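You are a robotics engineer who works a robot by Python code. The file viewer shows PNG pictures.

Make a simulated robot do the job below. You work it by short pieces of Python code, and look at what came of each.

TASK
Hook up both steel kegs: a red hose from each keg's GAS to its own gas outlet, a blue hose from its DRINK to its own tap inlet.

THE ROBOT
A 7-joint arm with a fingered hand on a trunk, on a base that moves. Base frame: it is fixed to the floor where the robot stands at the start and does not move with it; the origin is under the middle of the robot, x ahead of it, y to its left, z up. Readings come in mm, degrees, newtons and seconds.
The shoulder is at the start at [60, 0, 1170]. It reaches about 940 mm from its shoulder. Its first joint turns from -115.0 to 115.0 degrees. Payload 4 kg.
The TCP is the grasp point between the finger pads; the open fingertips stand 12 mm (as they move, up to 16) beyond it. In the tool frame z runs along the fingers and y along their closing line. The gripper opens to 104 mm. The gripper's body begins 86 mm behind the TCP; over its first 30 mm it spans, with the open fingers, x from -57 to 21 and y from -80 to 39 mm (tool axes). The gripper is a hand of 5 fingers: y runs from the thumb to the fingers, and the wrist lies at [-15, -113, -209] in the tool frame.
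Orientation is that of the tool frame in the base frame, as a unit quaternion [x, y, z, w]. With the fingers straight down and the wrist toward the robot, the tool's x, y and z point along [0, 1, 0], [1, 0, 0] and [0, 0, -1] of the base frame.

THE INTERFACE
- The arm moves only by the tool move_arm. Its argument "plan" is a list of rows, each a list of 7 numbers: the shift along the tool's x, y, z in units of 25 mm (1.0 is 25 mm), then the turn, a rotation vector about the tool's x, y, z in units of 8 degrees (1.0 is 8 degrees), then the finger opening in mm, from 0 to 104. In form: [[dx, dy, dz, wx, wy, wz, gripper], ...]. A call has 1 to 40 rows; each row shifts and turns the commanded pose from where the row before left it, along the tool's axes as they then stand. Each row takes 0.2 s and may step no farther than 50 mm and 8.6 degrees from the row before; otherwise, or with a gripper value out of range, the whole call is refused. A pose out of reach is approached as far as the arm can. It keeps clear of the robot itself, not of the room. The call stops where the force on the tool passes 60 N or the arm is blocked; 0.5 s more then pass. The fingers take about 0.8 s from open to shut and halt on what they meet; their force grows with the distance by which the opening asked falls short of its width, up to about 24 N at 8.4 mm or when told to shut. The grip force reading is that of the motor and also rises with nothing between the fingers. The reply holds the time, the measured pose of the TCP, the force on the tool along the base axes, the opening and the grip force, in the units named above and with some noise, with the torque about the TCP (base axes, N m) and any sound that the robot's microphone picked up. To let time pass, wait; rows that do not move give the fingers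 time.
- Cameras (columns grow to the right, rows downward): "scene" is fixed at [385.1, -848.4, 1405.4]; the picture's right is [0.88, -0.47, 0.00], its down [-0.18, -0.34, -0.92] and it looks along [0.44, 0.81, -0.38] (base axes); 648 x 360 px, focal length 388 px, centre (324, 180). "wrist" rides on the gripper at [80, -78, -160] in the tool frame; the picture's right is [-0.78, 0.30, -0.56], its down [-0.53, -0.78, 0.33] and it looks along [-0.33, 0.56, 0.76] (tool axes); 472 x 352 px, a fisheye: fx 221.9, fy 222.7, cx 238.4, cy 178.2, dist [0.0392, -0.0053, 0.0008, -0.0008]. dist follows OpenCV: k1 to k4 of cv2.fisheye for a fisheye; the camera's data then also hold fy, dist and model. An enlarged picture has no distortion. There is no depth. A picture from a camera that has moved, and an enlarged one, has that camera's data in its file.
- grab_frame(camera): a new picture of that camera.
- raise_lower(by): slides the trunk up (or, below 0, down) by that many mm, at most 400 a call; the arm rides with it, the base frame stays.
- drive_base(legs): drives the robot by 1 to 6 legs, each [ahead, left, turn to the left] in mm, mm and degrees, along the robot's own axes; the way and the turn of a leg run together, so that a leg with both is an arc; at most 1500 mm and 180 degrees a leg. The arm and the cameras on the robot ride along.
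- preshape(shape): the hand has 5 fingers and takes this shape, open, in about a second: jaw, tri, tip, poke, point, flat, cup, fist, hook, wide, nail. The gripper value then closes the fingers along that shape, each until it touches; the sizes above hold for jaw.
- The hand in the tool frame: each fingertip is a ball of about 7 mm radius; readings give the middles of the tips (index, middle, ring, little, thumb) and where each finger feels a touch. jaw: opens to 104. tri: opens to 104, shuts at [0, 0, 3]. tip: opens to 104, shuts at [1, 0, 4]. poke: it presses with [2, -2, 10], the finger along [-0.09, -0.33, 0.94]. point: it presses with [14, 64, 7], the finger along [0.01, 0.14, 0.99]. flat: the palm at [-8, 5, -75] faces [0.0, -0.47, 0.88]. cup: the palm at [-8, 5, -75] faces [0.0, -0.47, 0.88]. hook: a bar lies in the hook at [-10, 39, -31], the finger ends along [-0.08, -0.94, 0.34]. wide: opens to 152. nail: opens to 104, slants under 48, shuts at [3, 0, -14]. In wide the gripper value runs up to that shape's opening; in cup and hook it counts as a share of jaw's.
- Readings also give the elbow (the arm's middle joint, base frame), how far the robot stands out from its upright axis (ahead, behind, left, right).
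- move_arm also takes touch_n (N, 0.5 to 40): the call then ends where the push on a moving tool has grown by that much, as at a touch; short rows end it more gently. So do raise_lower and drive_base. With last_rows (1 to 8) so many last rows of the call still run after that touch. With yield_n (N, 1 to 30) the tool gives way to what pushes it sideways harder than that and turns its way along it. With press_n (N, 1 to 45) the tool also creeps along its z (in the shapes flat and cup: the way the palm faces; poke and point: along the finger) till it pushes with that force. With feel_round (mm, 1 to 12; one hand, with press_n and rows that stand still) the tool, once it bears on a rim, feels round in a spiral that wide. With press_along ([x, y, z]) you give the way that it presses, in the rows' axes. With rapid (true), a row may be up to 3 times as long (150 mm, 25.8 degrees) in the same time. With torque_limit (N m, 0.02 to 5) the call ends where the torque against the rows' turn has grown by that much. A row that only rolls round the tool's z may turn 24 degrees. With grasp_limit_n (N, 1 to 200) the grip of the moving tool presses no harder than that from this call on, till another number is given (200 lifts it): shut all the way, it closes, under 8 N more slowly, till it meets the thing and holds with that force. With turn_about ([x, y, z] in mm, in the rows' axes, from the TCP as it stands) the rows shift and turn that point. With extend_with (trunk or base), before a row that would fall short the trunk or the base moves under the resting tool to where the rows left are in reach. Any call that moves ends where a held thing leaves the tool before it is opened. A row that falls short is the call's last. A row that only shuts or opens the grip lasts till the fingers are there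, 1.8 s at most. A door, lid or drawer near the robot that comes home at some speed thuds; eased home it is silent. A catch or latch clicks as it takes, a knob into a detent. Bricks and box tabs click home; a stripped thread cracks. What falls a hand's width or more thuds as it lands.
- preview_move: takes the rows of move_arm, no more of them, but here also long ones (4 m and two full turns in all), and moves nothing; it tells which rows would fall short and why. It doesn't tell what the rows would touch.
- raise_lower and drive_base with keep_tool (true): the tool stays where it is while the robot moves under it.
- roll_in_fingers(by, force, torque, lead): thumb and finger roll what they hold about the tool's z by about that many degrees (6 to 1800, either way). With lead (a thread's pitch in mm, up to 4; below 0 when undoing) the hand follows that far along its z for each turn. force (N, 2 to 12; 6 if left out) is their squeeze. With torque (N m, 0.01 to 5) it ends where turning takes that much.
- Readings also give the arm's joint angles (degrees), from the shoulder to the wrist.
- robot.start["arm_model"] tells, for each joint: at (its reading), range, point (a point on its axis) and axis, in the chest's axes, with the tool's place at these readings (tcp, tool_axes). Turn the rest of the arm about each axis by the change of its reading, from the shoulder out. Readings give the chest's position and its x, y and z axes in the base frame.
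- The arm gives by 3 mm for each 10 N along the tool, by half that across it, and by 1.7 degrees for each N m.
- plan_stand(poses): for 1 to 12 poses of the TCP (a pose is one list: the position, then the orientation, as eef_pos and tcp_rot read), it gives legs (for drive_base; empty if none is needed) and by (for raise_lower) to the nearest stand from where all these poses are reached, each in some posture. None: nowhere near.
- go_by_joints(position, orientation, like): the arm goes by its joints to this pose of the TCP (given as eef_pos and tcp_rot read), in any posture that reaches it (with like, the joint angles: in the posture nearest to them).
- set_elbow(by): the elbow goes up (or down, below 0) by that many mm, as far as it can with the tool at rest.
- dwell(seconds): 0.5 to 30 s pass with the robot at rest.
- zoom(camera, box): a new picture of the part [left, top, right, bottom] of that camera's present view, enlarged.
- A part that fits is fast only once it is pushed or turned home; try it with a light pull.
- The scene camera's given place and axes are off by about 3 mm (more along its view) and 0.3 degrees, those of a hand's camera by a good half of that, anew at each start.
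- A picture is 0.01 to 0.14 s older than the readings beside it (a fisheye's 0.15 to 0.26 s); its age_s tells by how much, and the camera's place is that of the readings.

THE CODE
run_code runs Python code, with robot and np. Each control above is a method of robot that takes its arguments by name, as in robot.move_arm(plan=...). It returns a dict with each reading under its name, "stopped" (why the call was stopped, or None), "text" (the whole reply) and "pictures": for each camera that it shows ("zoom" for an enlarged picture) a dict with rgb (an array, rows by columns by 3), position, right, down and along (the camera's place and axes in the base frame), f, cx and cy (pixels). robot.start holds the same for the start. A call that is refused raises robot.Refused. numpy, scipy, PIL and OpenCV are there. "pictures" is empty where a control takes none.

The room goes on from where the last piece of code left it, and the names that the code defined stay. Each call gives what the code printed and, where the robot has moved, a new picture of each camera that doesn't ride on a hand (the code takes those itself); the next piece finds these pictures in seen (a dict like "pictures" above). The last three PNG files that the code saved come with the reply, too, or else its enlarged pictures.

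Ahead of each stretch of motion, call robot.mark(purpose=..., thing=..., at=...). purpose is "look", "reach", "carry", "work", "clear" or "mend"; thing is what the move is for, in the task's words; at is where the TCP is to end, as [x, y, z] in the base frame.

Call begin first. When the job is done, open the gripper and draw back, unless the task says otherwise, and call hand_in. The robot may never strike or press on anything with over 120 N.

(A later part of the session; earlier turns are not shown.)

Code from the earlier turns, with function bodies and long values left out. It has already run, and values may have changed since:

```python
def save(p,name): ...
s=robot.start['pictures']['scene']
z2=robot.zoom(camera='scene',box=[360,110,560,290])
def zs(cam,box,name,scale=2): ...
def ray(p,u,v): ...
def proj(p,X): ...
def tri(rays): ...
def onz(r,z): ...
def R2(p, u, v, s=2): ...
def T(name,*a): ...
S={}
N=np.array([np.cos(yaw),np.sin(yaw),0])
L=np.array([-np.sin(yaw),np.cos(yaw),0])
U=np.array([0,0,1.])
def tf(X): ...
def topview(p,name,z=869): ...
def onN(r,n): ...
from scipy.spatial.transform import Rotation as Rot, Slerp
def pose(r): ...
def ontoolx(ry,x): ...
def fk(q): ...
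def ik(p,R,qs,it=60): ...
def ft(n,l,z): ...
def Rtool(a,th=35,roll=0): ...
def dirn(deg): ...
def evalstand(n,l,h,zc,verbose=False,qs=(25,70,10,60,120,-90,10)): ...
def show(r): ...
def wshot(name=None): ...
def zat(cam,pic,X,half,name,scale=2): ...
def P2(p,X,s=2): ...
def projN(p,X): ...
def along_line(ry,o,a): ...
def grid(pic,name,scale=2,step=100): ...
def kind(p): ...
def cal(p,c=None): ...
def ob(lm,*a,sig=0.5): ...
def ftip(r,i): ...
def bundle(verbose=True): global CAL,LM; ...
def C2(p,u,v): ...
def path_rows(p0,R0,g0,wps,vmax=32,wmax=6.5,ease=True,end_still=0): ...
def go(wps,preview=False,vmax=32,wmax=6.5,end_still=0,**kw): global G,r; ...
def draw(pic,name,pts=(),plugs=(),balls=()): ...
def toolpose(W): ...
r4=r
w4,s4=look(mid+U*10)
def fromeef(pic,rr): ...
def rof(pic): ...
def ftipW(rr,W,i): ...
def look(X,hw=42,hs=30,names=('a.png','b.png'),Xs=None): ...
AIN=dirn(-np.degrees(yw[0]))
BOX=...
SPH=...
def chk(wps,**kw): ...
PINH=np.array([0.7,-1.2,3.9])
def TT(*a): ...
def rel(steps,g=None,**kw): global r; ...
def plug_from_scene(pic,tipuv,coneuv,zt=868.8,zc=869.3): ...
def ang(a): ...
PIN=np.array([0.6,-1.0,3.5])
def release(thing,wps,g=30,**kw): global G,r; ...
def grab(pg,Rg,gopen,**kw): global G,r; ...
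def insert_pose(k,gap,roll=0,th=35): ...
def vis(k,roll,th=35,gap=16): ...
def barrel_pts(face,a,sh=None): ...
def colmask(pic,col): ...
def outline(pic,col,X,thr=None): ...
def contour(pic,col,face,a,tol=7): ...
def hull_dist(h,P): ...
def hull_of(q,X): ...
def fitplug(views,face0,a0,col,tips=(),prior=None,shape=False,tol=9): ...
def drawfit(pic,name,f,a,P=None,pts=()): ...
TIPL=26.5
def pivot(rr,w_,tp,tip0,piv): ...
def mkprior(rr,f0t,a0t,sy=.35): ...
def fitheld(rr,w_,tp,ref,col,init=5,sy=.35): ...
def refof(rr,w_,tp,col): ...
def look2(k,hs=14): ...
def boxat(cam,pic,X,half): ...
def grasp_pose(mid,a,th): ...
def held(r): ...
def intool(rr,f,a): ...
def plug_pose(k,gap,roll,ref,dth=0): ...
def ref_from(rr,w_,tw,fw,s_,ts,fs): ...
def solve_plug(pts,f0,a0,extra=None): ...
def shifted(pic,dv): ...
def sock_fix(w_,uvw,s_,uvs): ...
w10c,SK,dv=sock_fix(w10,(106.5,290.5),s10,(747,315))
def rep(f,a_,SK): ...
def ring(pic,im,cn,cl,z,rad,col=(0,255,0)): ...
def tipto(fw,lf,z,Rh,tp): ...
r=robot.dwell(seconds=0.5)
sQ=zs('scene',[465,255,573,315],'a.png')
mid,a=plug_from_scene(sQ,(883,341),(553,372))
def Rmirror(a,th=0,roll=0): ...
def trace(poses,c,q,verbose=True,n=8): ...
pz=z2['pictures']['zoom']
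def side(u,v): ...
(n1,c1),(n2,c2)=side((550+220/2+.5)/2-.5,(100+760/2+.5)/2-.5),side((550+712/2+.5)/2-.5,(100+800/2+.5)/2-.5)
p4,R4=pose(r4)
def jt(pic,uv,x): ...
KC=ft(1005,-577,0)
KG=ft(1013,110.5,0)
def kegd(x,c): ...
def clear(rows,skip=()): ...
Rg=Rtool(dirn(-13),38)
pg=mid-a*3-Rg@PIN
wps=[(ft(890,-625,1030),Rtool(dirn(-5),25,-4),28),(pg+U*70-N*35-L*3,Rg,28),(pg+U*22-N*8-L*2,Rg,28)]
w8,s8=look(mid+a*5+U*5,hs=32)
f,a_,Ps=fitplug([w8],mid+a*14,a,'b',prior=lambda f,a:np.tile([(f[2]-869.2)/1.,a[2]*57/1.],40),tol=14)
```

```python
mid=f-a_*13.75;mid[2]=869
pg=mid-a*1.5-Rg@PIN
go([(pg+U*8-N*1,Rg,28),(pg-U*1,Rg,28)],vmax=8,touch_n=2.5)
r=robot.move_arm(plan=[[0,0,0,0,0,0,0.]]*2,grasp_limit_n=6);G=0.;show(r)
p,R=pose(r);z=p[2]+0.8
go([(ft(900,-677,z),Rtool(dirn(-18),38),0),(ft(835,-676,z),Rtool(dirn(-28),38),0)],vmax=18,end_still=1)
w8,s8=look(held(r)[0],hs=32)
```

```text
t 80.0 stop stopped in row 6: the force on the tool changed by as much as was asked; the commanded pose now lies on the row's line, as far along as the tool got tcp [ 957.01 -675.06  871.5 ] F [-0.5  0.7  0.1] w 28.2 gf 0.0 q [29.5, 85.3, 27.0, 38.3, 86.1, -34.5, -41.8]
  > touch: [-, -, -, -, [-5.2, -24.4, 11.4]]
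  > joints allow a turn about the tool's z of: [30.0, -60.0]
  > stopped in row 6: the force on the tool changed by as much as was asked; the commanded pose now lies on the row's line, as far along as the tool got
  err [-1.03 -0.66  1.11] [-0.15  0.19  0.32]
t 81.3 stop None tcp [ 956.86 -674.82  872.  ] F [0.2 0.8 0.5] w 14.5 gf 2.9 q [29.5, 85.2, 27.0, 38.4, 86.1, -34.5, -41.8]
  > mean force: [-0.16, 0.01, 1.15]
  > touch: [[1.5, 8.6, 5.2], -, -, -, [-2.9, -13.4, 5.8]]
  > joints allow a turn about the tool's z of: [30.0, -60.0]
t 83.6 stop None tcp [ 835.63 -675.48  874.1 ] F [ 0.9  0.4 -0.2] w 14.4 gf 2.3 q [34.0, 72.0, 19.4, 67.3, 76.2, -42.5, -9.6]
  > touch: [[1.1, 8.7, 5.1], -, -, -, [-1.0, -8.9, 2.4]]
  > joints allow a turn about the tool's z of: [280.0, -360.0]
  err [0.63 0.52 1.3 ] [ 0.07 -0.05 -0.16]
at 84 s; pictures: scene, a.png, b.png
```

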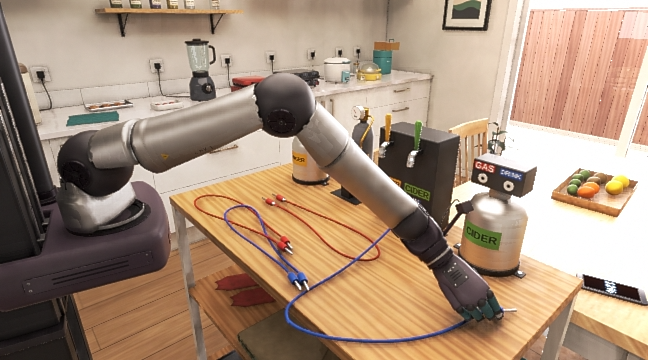

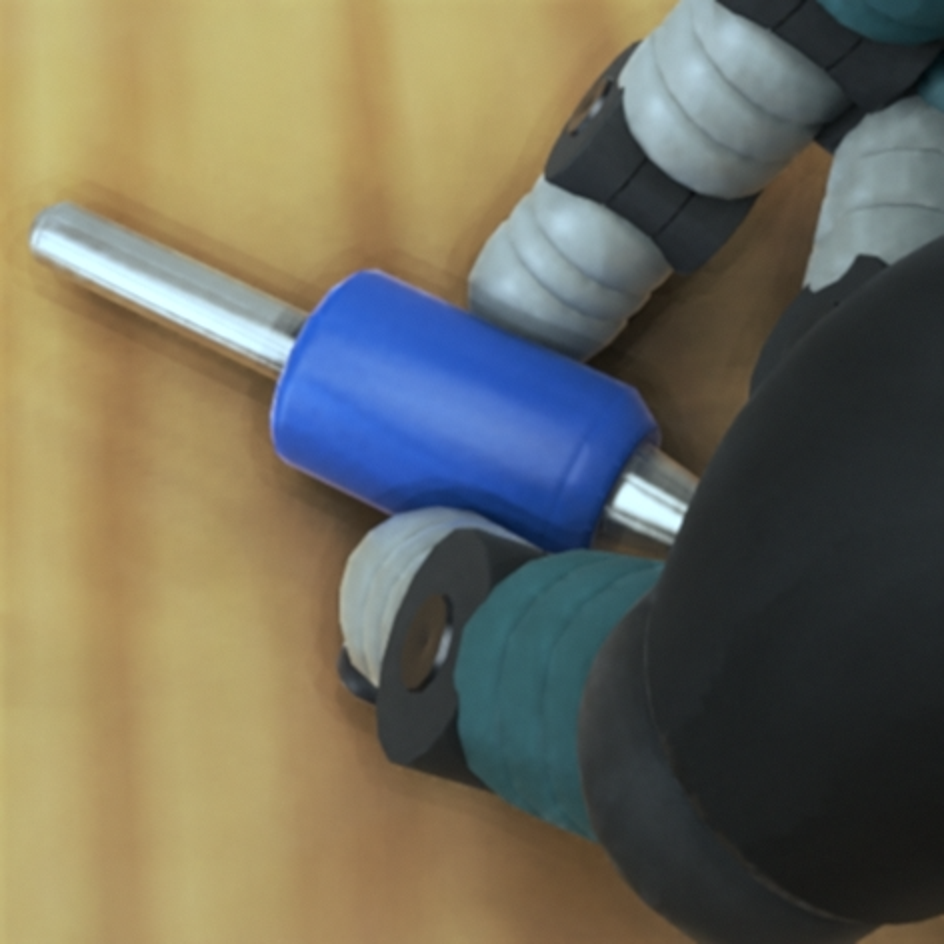

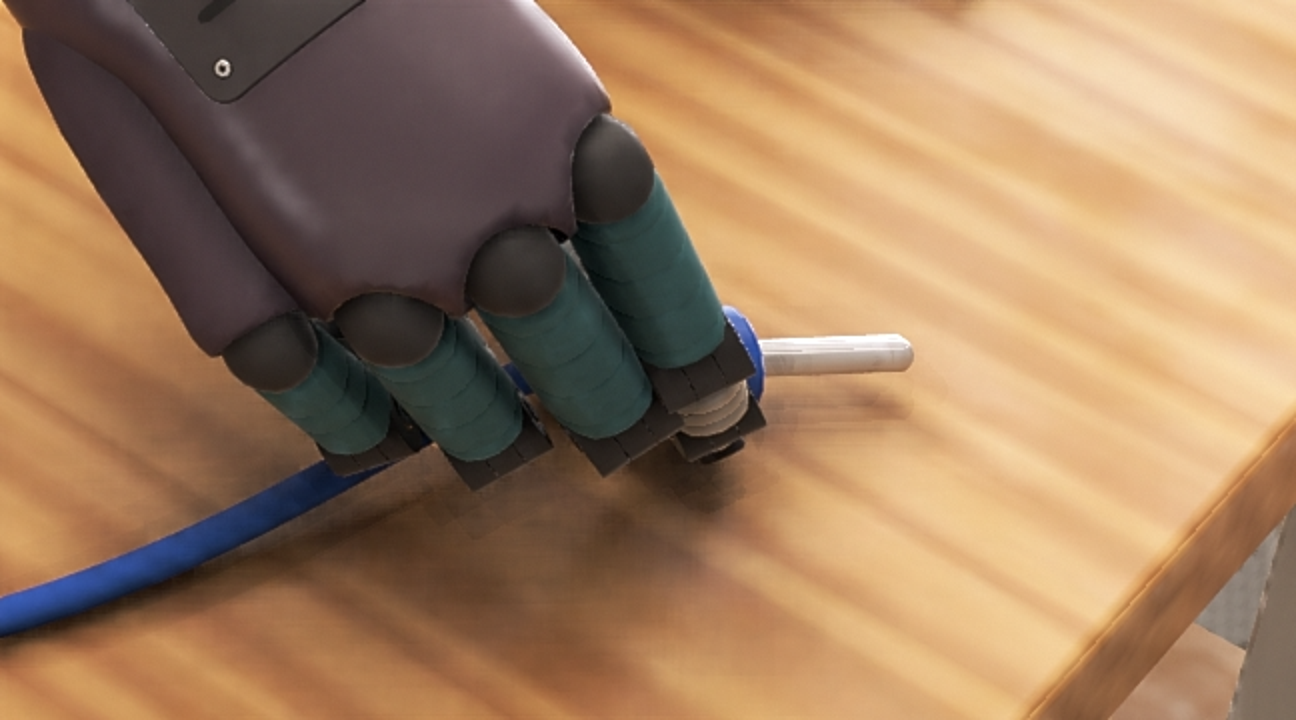

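```python
p,R=pose(r)
r=robot.move_arm(plan=[[*(R.T@-U*1.0/25),0,0,0,0.],[0,0,0,0,0,0,28.],[0,0,0,0,0,0,28.],[0,0,0,0,0,0,28.]]);G=28.;show(r)
w8,s8=look(held(r)[0],hs=32)
sR=zs('scene',[250,250,430,350],'c.png')
```

```text
t 85.2 stop None tcp [ 836.36 -675.85  872.5 ] F [ 0.2 -0.2  0.4] w 28.5 gf 0.1 q [34.0, 72.2, 19.4, 67.1, 76.1, -42.4, -9.6]
  > mean force: [-0.07, -0.13, -0.16]
  > joints allow a turn about the tool's z of: [280.0, -360.0]
at 85 s; pictures: scene, a.png, b.png, c.png
```

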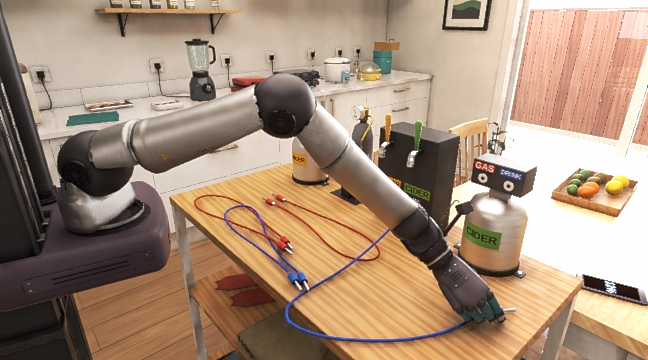

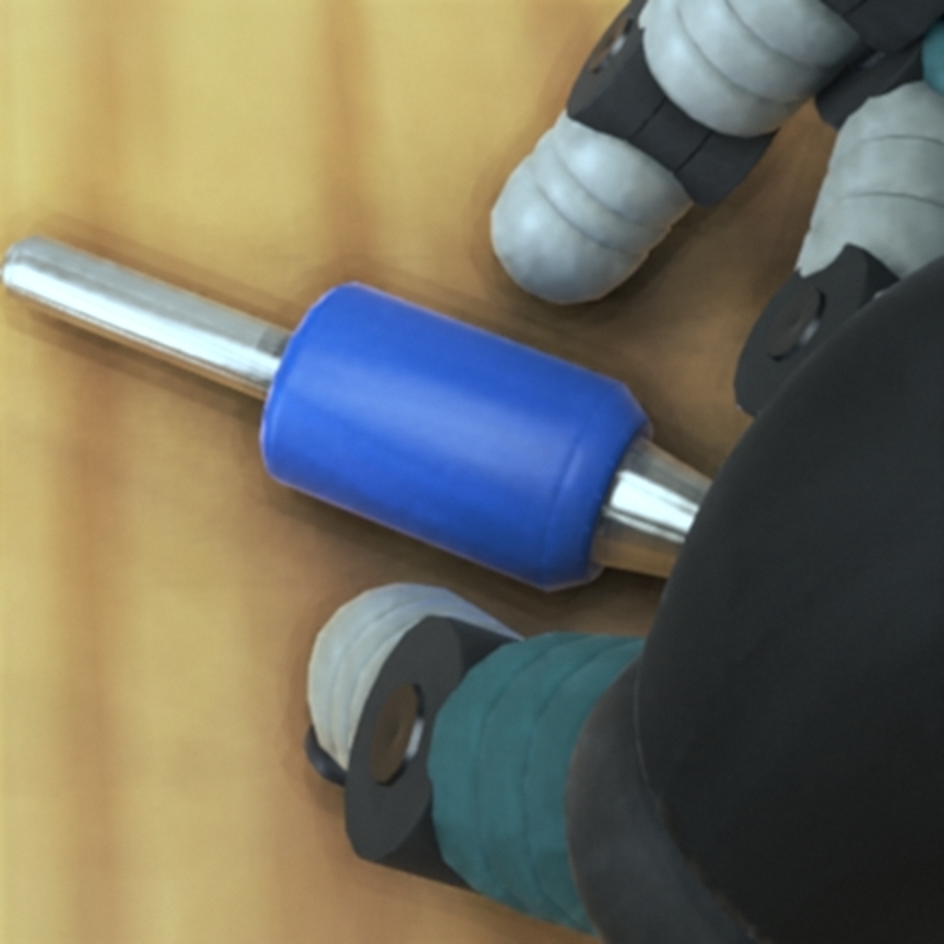

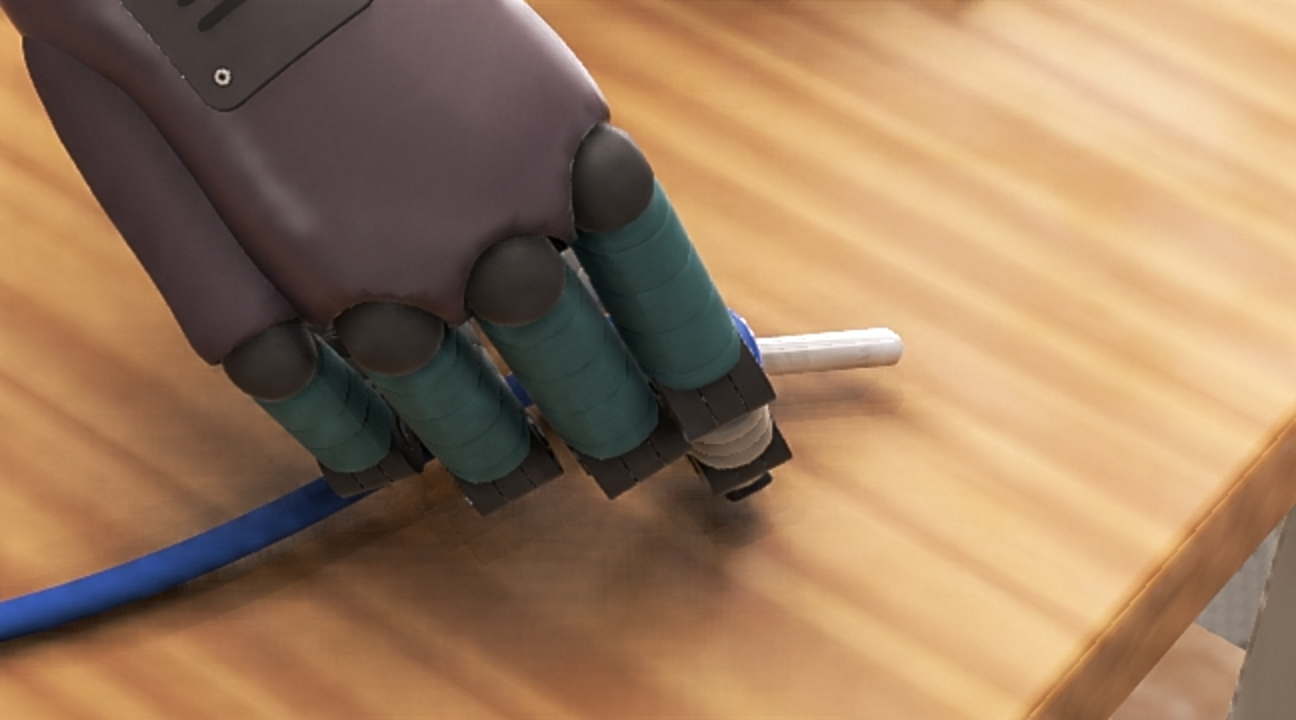

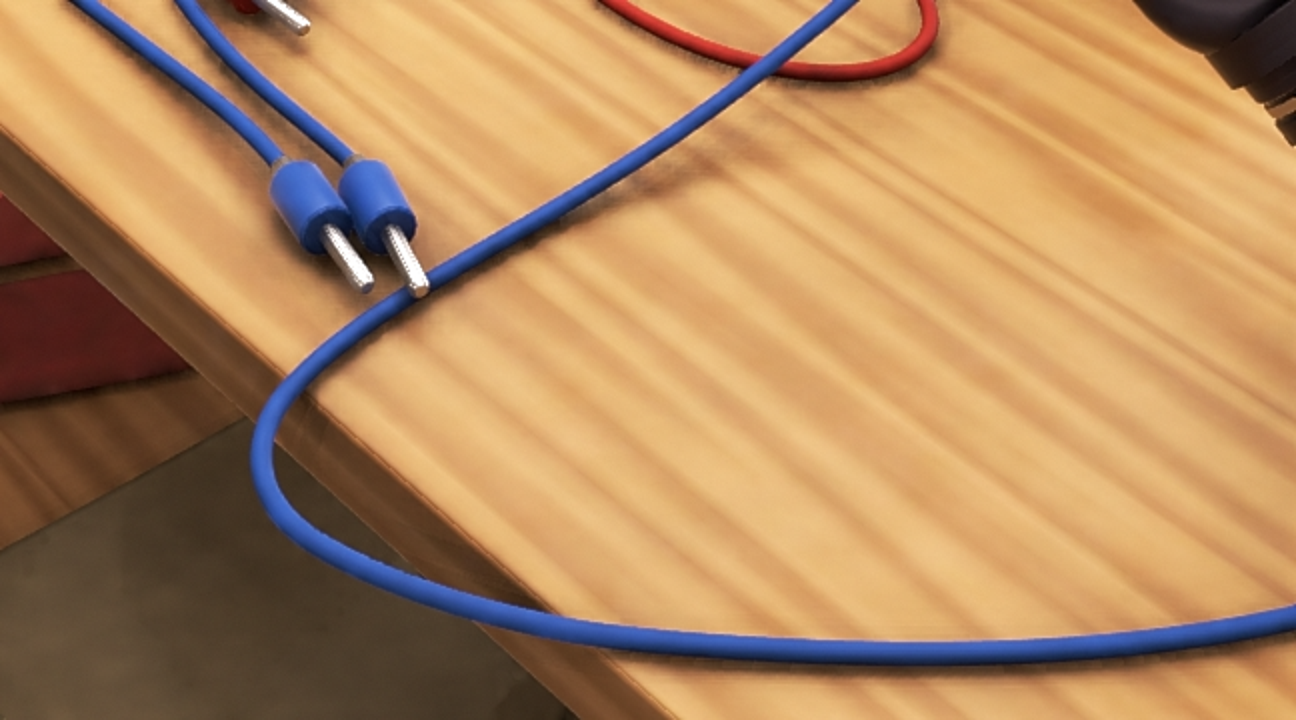

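```python
p,R=pose(r)
m_,a_=p+R@PINH,dirn(-30)
f,a_,Ps=fitplug([w8],ft(850,-684,869),dirn(-32),'b',prior=lambda f,a:np.tile([(f[2]-869.2)/1.,a[2]*57/1.],40),tol=25);f,a_,Ps=fitplug([w8],f,a_,'b',prior=lambda f,a:np.tile([(f[2]-869.2)/1.,a[2]*57/1.],40));print(tf(f-a_*13.75),ang(a_))
go([(p+U*25-N*6,R,28),(ft(825,-672,930),Rtool(dirn(-30),22),40)],vmax=22)
r=robot.preshape(shape='tri');show(r);print(r['fingertips'])
d=-L*190
r=robot.drive_base(legs=[[float(d[0]),float(d[1]),0]],keep_tool=True);show(r);print(r['robot x, y, heading'],tf(np.array(r['chest position'])))
sP=zat('scene',cal(s),f,24,'a.png');draw(sP,'a.png',plugs=[(f-a_*13.75,a_)])
```

```text
[ 841.15 -678.54  869.55] -34.41614575214491
t 86.9 stop None tcp [ 823.36 -670.34  929.4 ] F [-0.3  0.7  0.2] w 38.8 gf 0.1 q [36.0, 68.1, 27.7, 59.7, 99.1, -56.1, -44.7]
  > joints allow a turn about the tool's z of: [50.0, -180.0]
  err [-1.64  1.66 -0.6 ] [ 0.06 -0.04  0.05]
t 87.8 stop None tcp [ 823.53 -670.48  929.6 ] F [ 0.2  0.3 -0.4] w 91.3 gf 0.1 q [36.0, 68.1, 27.7, 59.7, 99.1, -56.0, -44.7]
[[7.5, 57.4, 2.9], [-9.2, 51.3, 3.7], [-25.0, -6.6, -54.8], [-36.0, -8.1, -62.7], [0.1, -57.9, 2.5]]
t 92.0 stop None tcp [ 823.84 -670.04  929.8 ] F [0.1 0.4 0.4] w 96.9 gf 0.1 q [24.3, 58.0, 29.2, 83.6, 97.9, -64.0, -20.1]
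[316.2, -285.7, -0.1] [ 248.39 -354.05 1172.5 ]
at 92 s; pictures: scene, a.png
```

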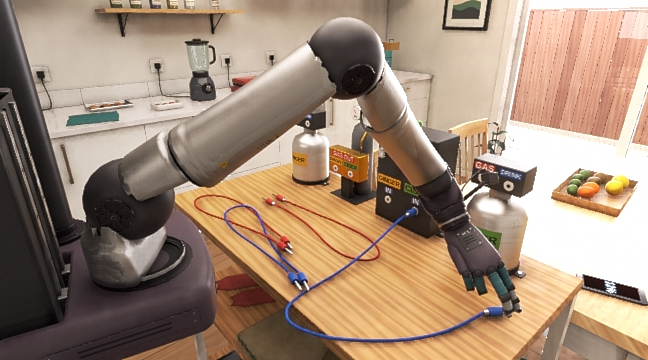

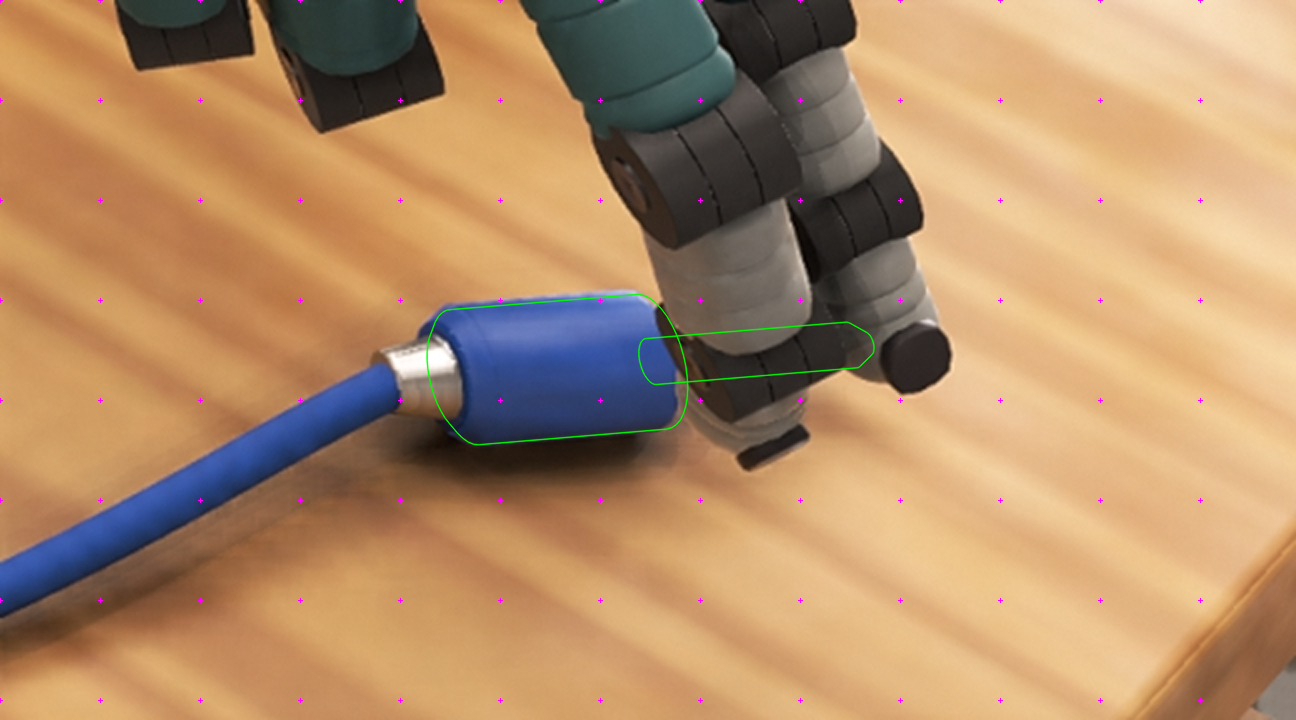

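```python
mid=f-a_*13.75;mid[2]=869;a=a_*[1,1,0];a/=np.linalg.norm(a)
TH=3;BACK=1.3;PIN=np.array([0,-1.0,3.3]);PINH=np.array([0,-1.2,3.5])
pg,Rg=grasp_pose(mid,a,TH);G=104.
pi,Ri=insert_pose('cD',15,0,TH)
wps=[(pg+U*20,Rg,28)]
wc=[(pg+U*30-N*4,Rg,0),(ft(835,-650,990),Rtool(dirn(-15),TH),0),(pi-AIN*40-U*3,Ri,0),(pi,Ri,0)]
chk(wps+[(pg,Rg,28)]+wc+[(pi+AIN*45,Ri,0)])
robot.mark(purpose='mend',thing='blue hose',at=list(pg))
go(wps,vmax=10,wmax=3.5,end_still=3);print(r['fingertips'])
w8,s8=look(mid+a*8+U*5);r8=r
for pic,nm in ((w8,'a.png'),(s8,'b.png')): draw(pic,nm,plugs=[(mid,a)],balls=[ftip(r,0),ftip(r,1),ftip(r,4)])
f,a_,Ps=fitplug([w8],mid+a*14,a,'b',prior=lambda f,a:np.tile([(f[2]-869.2)/1.,a[2]*57/1.],40));print(tf(f-a_*13.75),ang(a_))
```

```text
clearance [(('iPIP', 'cHead'), 5), (('tIP', 'cHead'), 8), (('tMid', 'cHead'), 8), (('cam', 'cHead'), 9), (('knuck', 'cHead'), 22), (('thumb', 'cHead'), 23), (('tIP', 'table'), 30)] q [ 13.  63.  43.  44. 105. -84. -82.]
16 every row is in reach
t 96.6 stop None tcp [ 839.65 -678.54  891.9 ] F [ 0.1  0.6 -0.2] w 29.4 gf 0.0 q [21.8, 72.0, 32.3, 57.1, 111.1, -80.4, -45.9]
  > mean force: [-0.13, 0.26, -0.04]
  > joints allow a turn about the tool's z of: [50.0, -220.0]
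  err [ 0.29 -0.   -0.4 ] [ 0.12  0.06 -0.12]
[[9.3, 20.6, 3.8], [-8.7, 21.1, 4.2], [-25.0, -6.6, -54.8], [-36.4, -8.4, -61.2], [0.3, -22.0, 2.7]]
[ 840.64 -678.6   869.39] -34.7156416822917
at 97 s; pictures: scene, a.png, b.png
```

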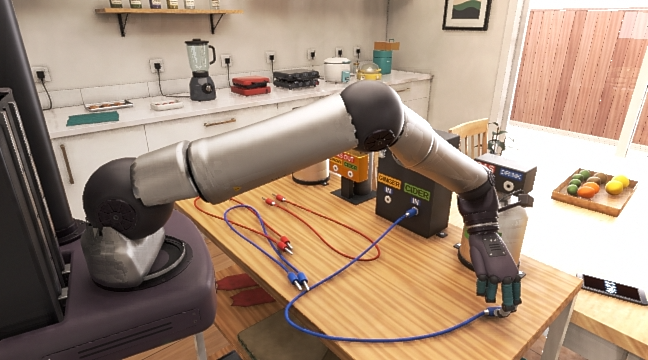

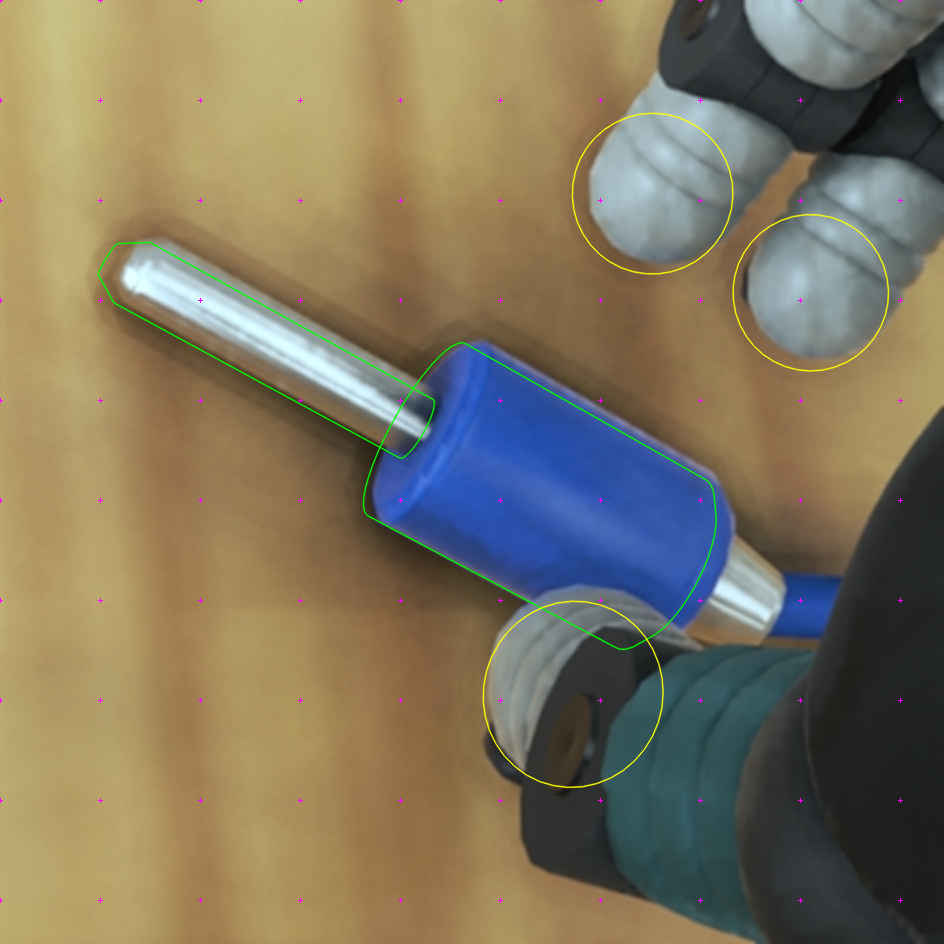

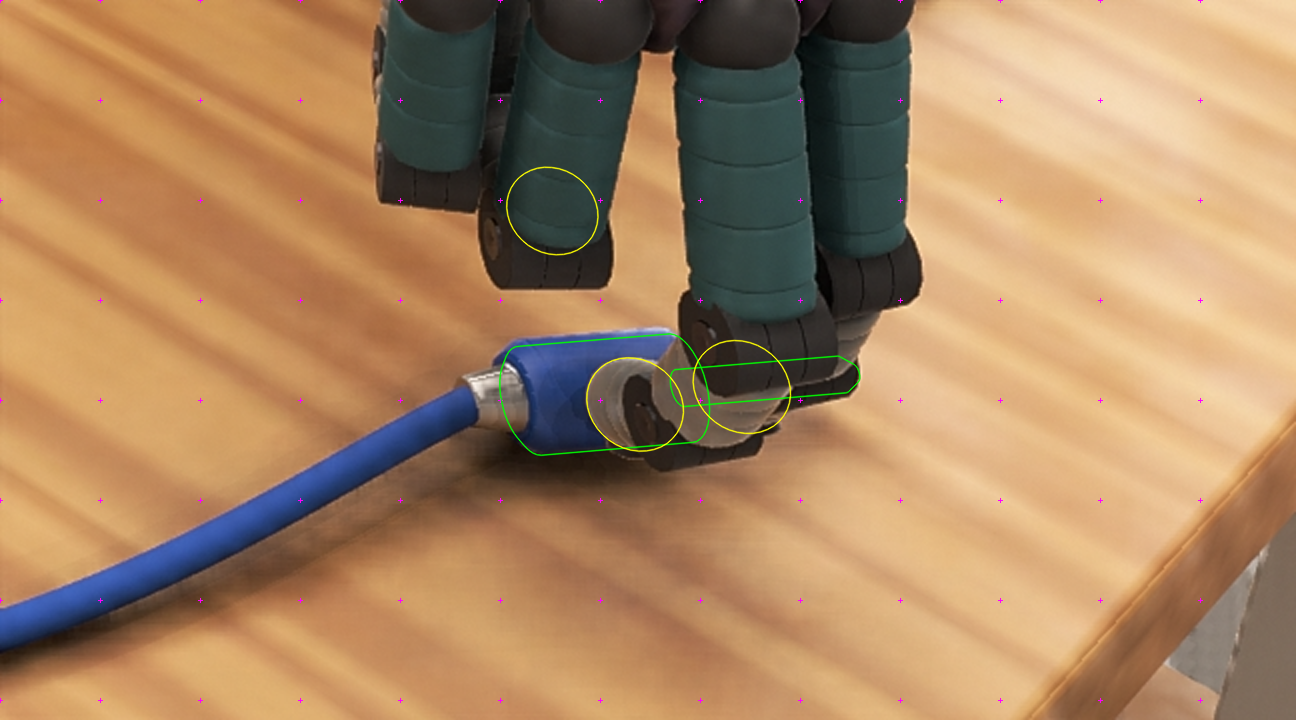

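```python
mid=f-a_*13.75;mid[2]=869;a=a_*[1,1,0];a/=np.linalg.norm(a)
pg,Rg=grasp_pose(mid,a,TH)
go([(pg-U*3,Rg,24)],vmax=8,touch_n=5);print(r['fingertips'])
p,R=pose(r)
r=robot.move_arm(plan=[[0,0,0,0,0,0,0.]]*2,grasp_limit_n=14,press_n=5,press_along=list(R.T@-U));G=0.;show(r);print(r['fingertips'])
rel([(0,0,4),(0,0,6),(0,0,0),(0,0,0)]);print(r['fingertips'])
w9,s9=look(mid+a*10+U*8,hs=18);r9=r
draw(w9,'a.png');draw(s9,'b.png',plugs=[(mid,a)])
```

```text
t 98.6 stop stopped in row 5: the force on the tool changed by as much as was asked; the commanded pose now lies on the row's line, as far along as the tool got tcp [ 840.17 -678.04  872.5 ] F [ 0.  -0.8  0.8] w 24.3 gf 0.0 q [21.3, 74.2, 31.8, 56.1, 110.4, -79.5, -45.0]
  > touch: [-, [-13.1, 17.8, 11.9], -, -, -]
  > joints allow a turn about the tool's z of: [50.0, -220.0]
  > stopped in row 5: the force on the tool changed by as much as was asked; the commanded pose now lies on the row's line, as far along as the tool got
  err [1.32 0.54 3.2 ] [-0.12 -0.01  0.04]
[[9.0, 18.4, 4.4], [-9.3, 18.9, 4.0], [-25.0, -7.1, -57.0], [-36.1, -7.7, -61.9], [0.4, -20.0, 3.2]]
t 100.4 stop None tcp [ 838.88 -678.78  872.  ] F [ 0.3 -0.1  5.8] w 13.3 gf 14.3 q [21.3, 74.3, 31.8, 56.0, 110.3, -79.3, -45.0]
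  > mean force: [0.04, -0.19, 5.63]
  > touch: [[8.5, 9.0, 2.7], [-10.5, 9.4, 5.5], -, -, [0.3, -9.6, 4.3]]
  > joints allow a turn about the tool's z of: [50.0, -220.0]
[[9.0, 14.6, 3.8], [-9.4, 14.0, 2.7], [-25.1, -6.5, -63.3], [-35.9, -7.8, -68.4], [0.1, -12.9, 2.8]]
t 101.4 stop None tcp [ 840.4 -678.4  880.2] F [-0.2  0.4 -0.9] w 13.2 gf 14.0 q [21.5, 73.3, 32.1, 56.5, 110.6, -79.9, -45.3]
  > mean force: [-0.05, 0.35, 0.09]
  > touch: [[9.5, 8.6, 3.5], [-8.0, 9.2, 2.9], -, -, [-0.4, -8.1, 2.7]]
  > joints allow a turn about the tool's z of: [50.0, -220.0]
[[9.0, 14.6, 3.8], [-9.0, 13.9, 3.1], [-24.8, -5.0, -65.5], [-36.7, -6.1, -70.2], [0.1, -12.9, 2.8]]
at 101 s; pictures: scene, a.png, b.png
```

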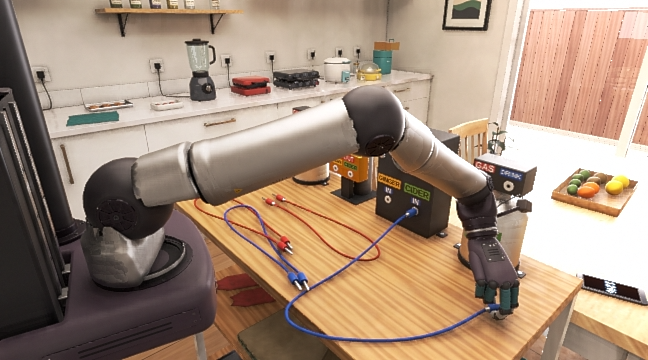

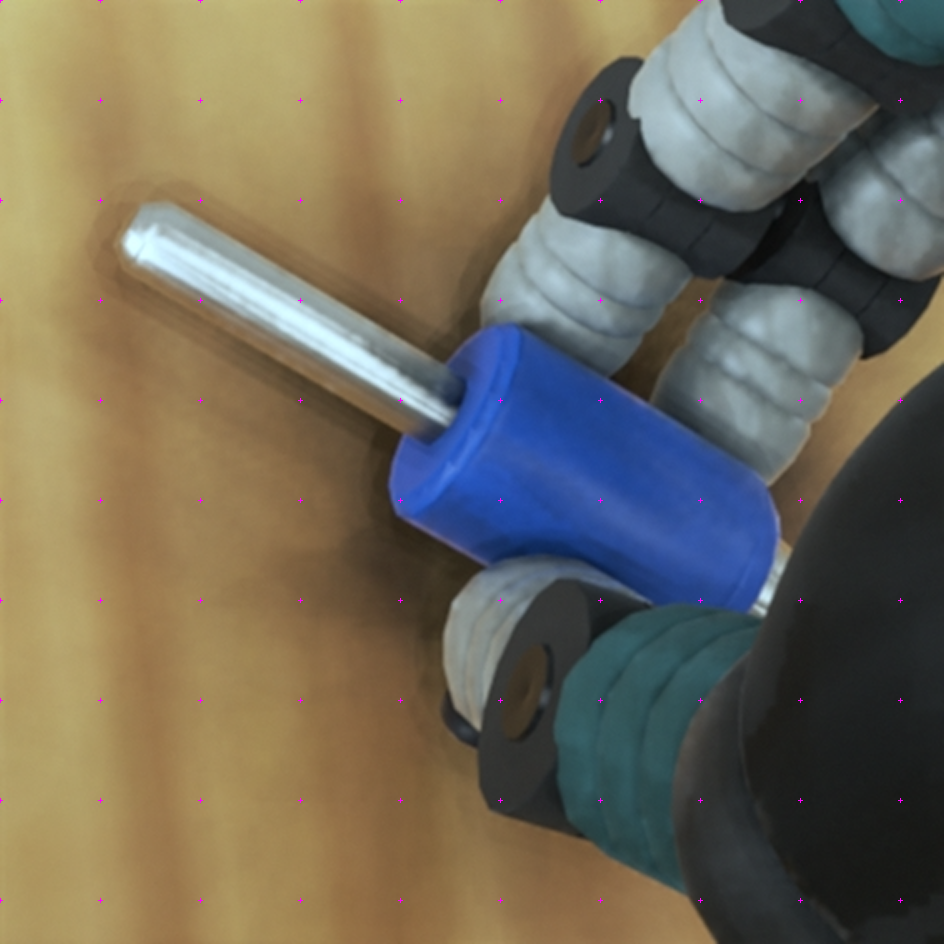

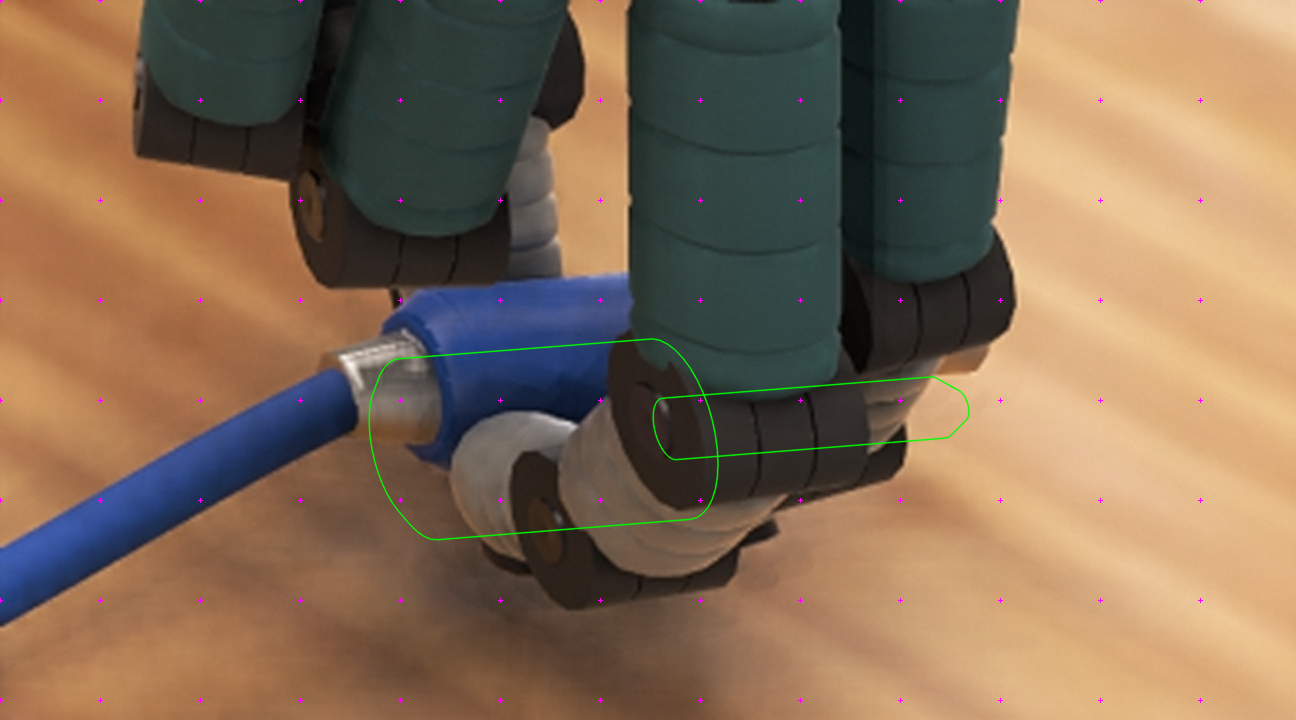

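```python
def ref_flat(rr,w_,tw,fw,th,zc=3.4):
    p,R=pose(rr);nrm=np.array([-np.sin(np.radians(th)),0,np.cos(np.radians(th))]);out=[]
    for uv in (tw,fw):
        o,d=C2(w_,*uv);o=R.T@(o-p);d=R.T@d;out.append(o+d*((np.array([0,0,zc])-o)@nrm)/(d@nrm))
    a=out[0]-out[1];print('tip',out[0],'face',out[1],'len',np.linalg.norm(a).round(1));a/=np.linalg.norm(a);return out[0]-a*TIPL,a
ref=ref_flat(r,w9,(157,238),(441,411),TH);print(ref)
p,R=pose(r)
pi,Ri=plug_pose('cD',15,0,ref,-1);print(tf(pi),tf(Ri[:,0]),tf(Ri[:,2]))
wps=[(p+U*25-N*5,R,0),(ft(835,-650,995),Rtool(dirn(-15),TH),0),(pi-AIN*35-U*3,Ri,0),(pi,Ri,0)]
robot.mark(purpose='carry',thing='blue hose',at=list(pi))
go(wps,vmax=28,wmax=6,end_still=1);print(r['fingertips'])
def look2(k,hs=14,hw=52):
    m,ah=held(r);W=fromeef(wshot(),r)
    w=fromeef(robot.zoom(camera='wrist',box=boxat('wrist',cal(W),m+ah*32,hw))['pictures']['zoom'],r)
    sc=robot.zoom(camera='scene',box=boxat('scene',cal(s),S[k]-AIN*25,hs))
    return w,sc['pictures']['zoom']
w10,s10=look2('cD',22);r10=r
draw(w10,'a.png',pts=[S['cD']]);draw(s10,'b.png',pts=[S['cD']])
```

```text
tip [41.39  2.19  5.57] face [14.6   1.39  4.17] len 26.8
(array([14.93,  1.4 ,  4.18]), array([1.  , 0.03, 0.05]))
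[ 914.22 -601.96 1080.53] [1.   0.02 0.07] [ 0.07  0.   -1.  ]
t 104.3 stop None tcp [ 914.   -602.78 1080.4 ] F [-0.6 -0.1 -0.2] w 13.2 gf 13.9 q [20.0, 54.0, 42.3, 61.8, 107.4, -78.1, -74.9]
  > touch: [[8.8, 9.1, 2.6], [-8.8, 8.7, 2.6], -, -, [-0.1, -8.8, 3.2]]
  > joints allow a turn about the tool's z of: [50.0, -90.0]
  err [-0.22 -0.82 -0.13] [-0.11 -0.05 -0.54]
[[9.0, 14.6, 3.8], [-9.0, 13.9, 3.1], [-24.8, -5.0, -65.5], [-36.7, -6.1, -70.2], [0.1, -12.9, 2.8]]
at 104 s; pictures: scene, a.png, b.png
```

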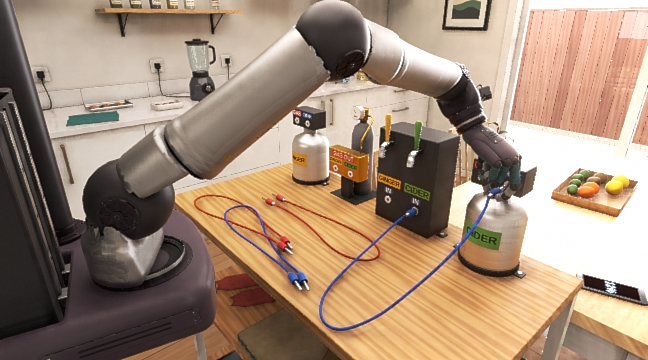

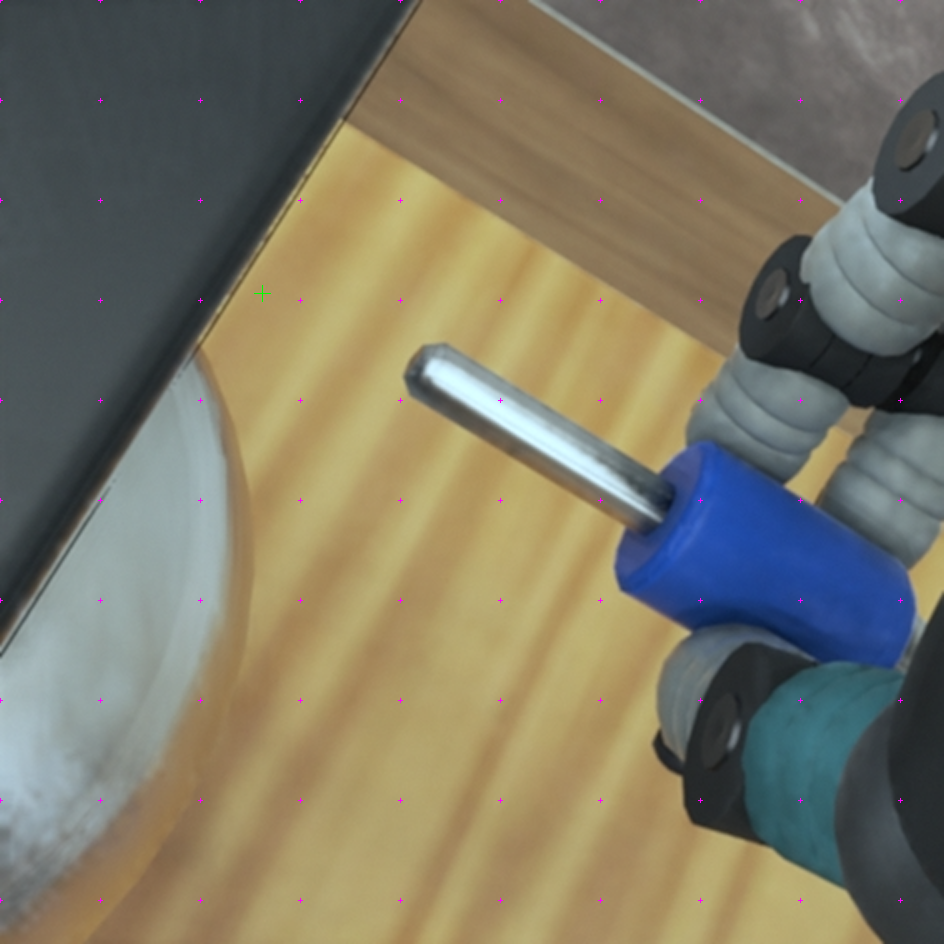

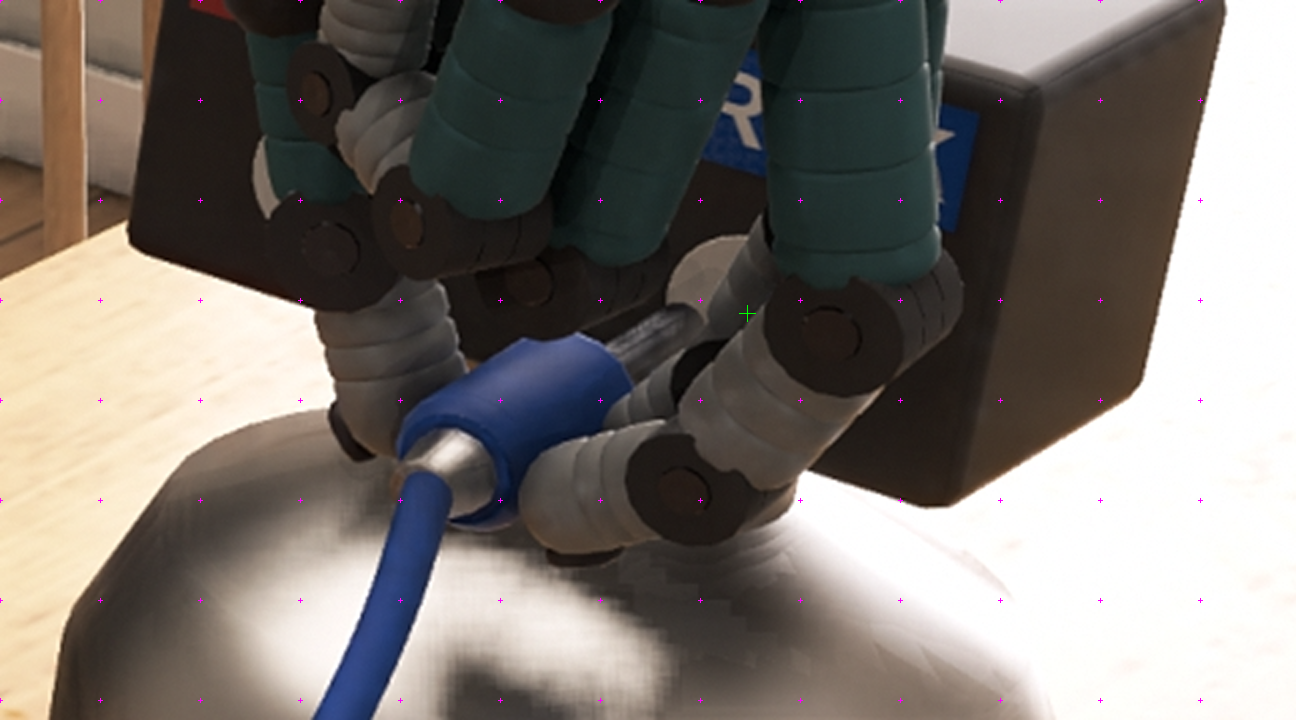

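```python
w10,s10=look2('cD',14)
draw(w10,'a.png',pts=[S['cD'],ft(974,-631.4,1116.5),ft(974.6,-575,1116.5)]);draw(s10,'b.png',pts=[S['cD']])
```

```text
at 104 s; pictures: a.png, b.png
```

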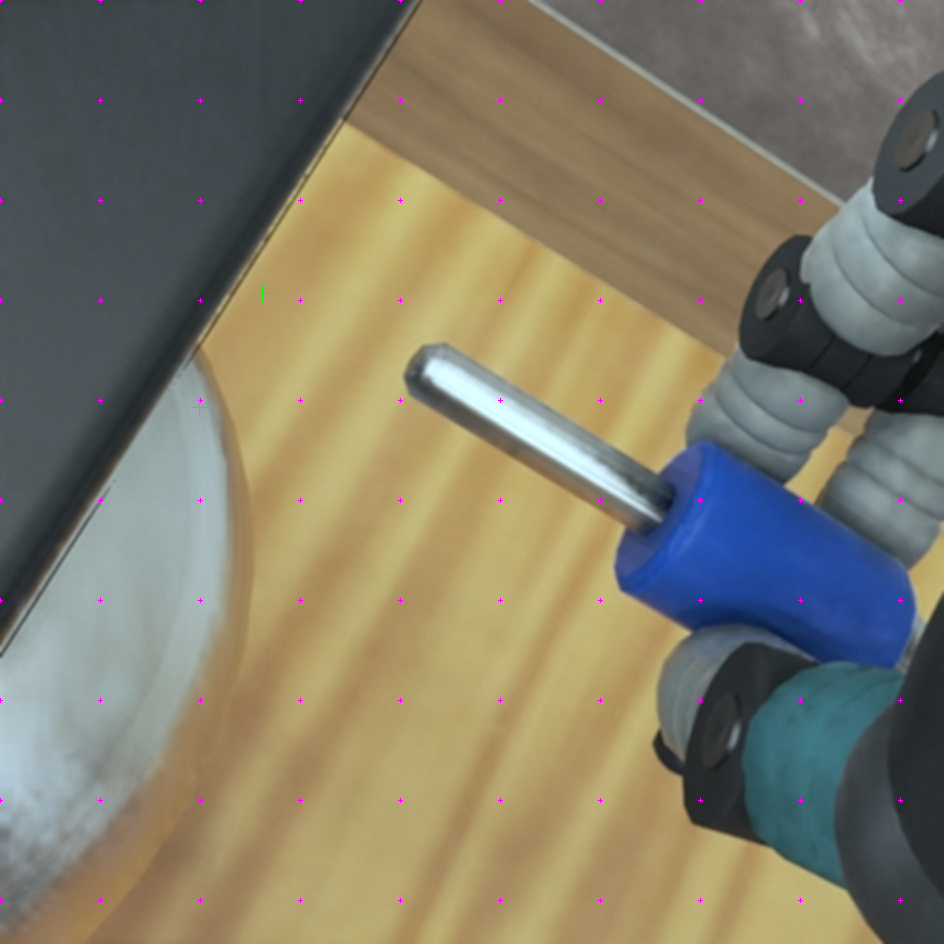

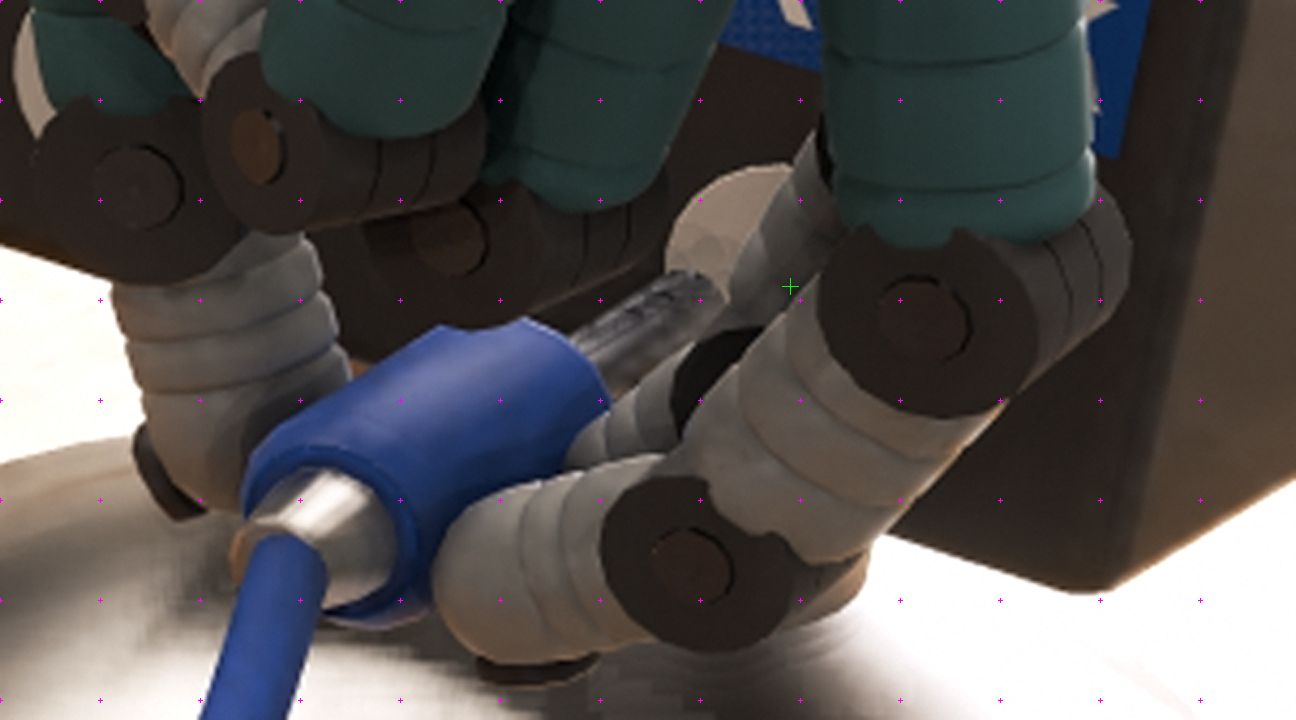

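```python
p,R=pose(r)
f,a_=solve_plug([(w10,436,373,26.5,2),(w10,650,508,0,3),(s10,686,308,26.5,4),(s10,278,560,-37,6)],p+R@ref[0],R@ref[1]);d=rep(f,a_,SK);print(*intool(r,f,a_))
print('by the grip alone');rep(p+R@ref[0],R@ref[1],SK);print(pivot(r,w10,(436,373),ref[0]+ref[1]*TIPL,PINH))
print(tf(toolpose(wshot())[0]-p))
```

```text
resid [-0.6  0.8  0.8  1.6  2.2 -0.4  0.6  0.1]
ball centre from socket (fwd,left,up) [-18.07  -0.23   3.61] pitch 3.4 yaw -0.6
face [15.36  0.45  2.56] tip [41.85  1.25  2.86] th 0.7 yaw 1.7
by the grip alone
ball centre from socket (fwd,left,up) [-18.32  -1.18   0.88] pitch 1.0 yaw -0.5
(np.float64(0.06318177627603129), np.float64(1.5999999999999588), array([41.43,  2.19,  4.41]))
[-0.14 -0.96  0.51]
at 104 s; pictures: none, as the robot has not moved
```

```python
robot.mark(purpose='work',thing='blue hose',at=list(pi+AIN*45))
rel([(4,0,-2),(5,0,-1.5),(5,0,0),(4,0,0),(4,0,0.3),(4,0,0.6),(4,0,0.6)],touch_n=3.5)
w11,s11=look2('cD',14);draw(w11,'a.png',pts=[SK]);draw(s11,'b.png',pts=[SK])
```

```text
t 106.7 stop stopped in row 7: the force on the tool changed by as much as was asked; the commanded pose now lies on the row's line, as far along as the tool got tcp [ 941.74 -602.09 1077.7 ] F [-2.5 -1.  -0.7] w 13.2 gf 14.0 q [16.3, 58.5, 41.7, 52.8, 106.6, -79.9, -78.2]
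  > touch: [[9.1, 10.0, 4.3], [-8.1, 9.4, 2.3], -, -, [-1.1, -7.8, 3.3]]
  > joints allow a turn about the tool's z of: [30.0, -90.0]
  > stopped in row 7: the force on the tool changed by as much as was asked; the commanded pose now lies on the row's line, as far along as the tool got
at 107 s; pictures: scene, a.png, b.png
```

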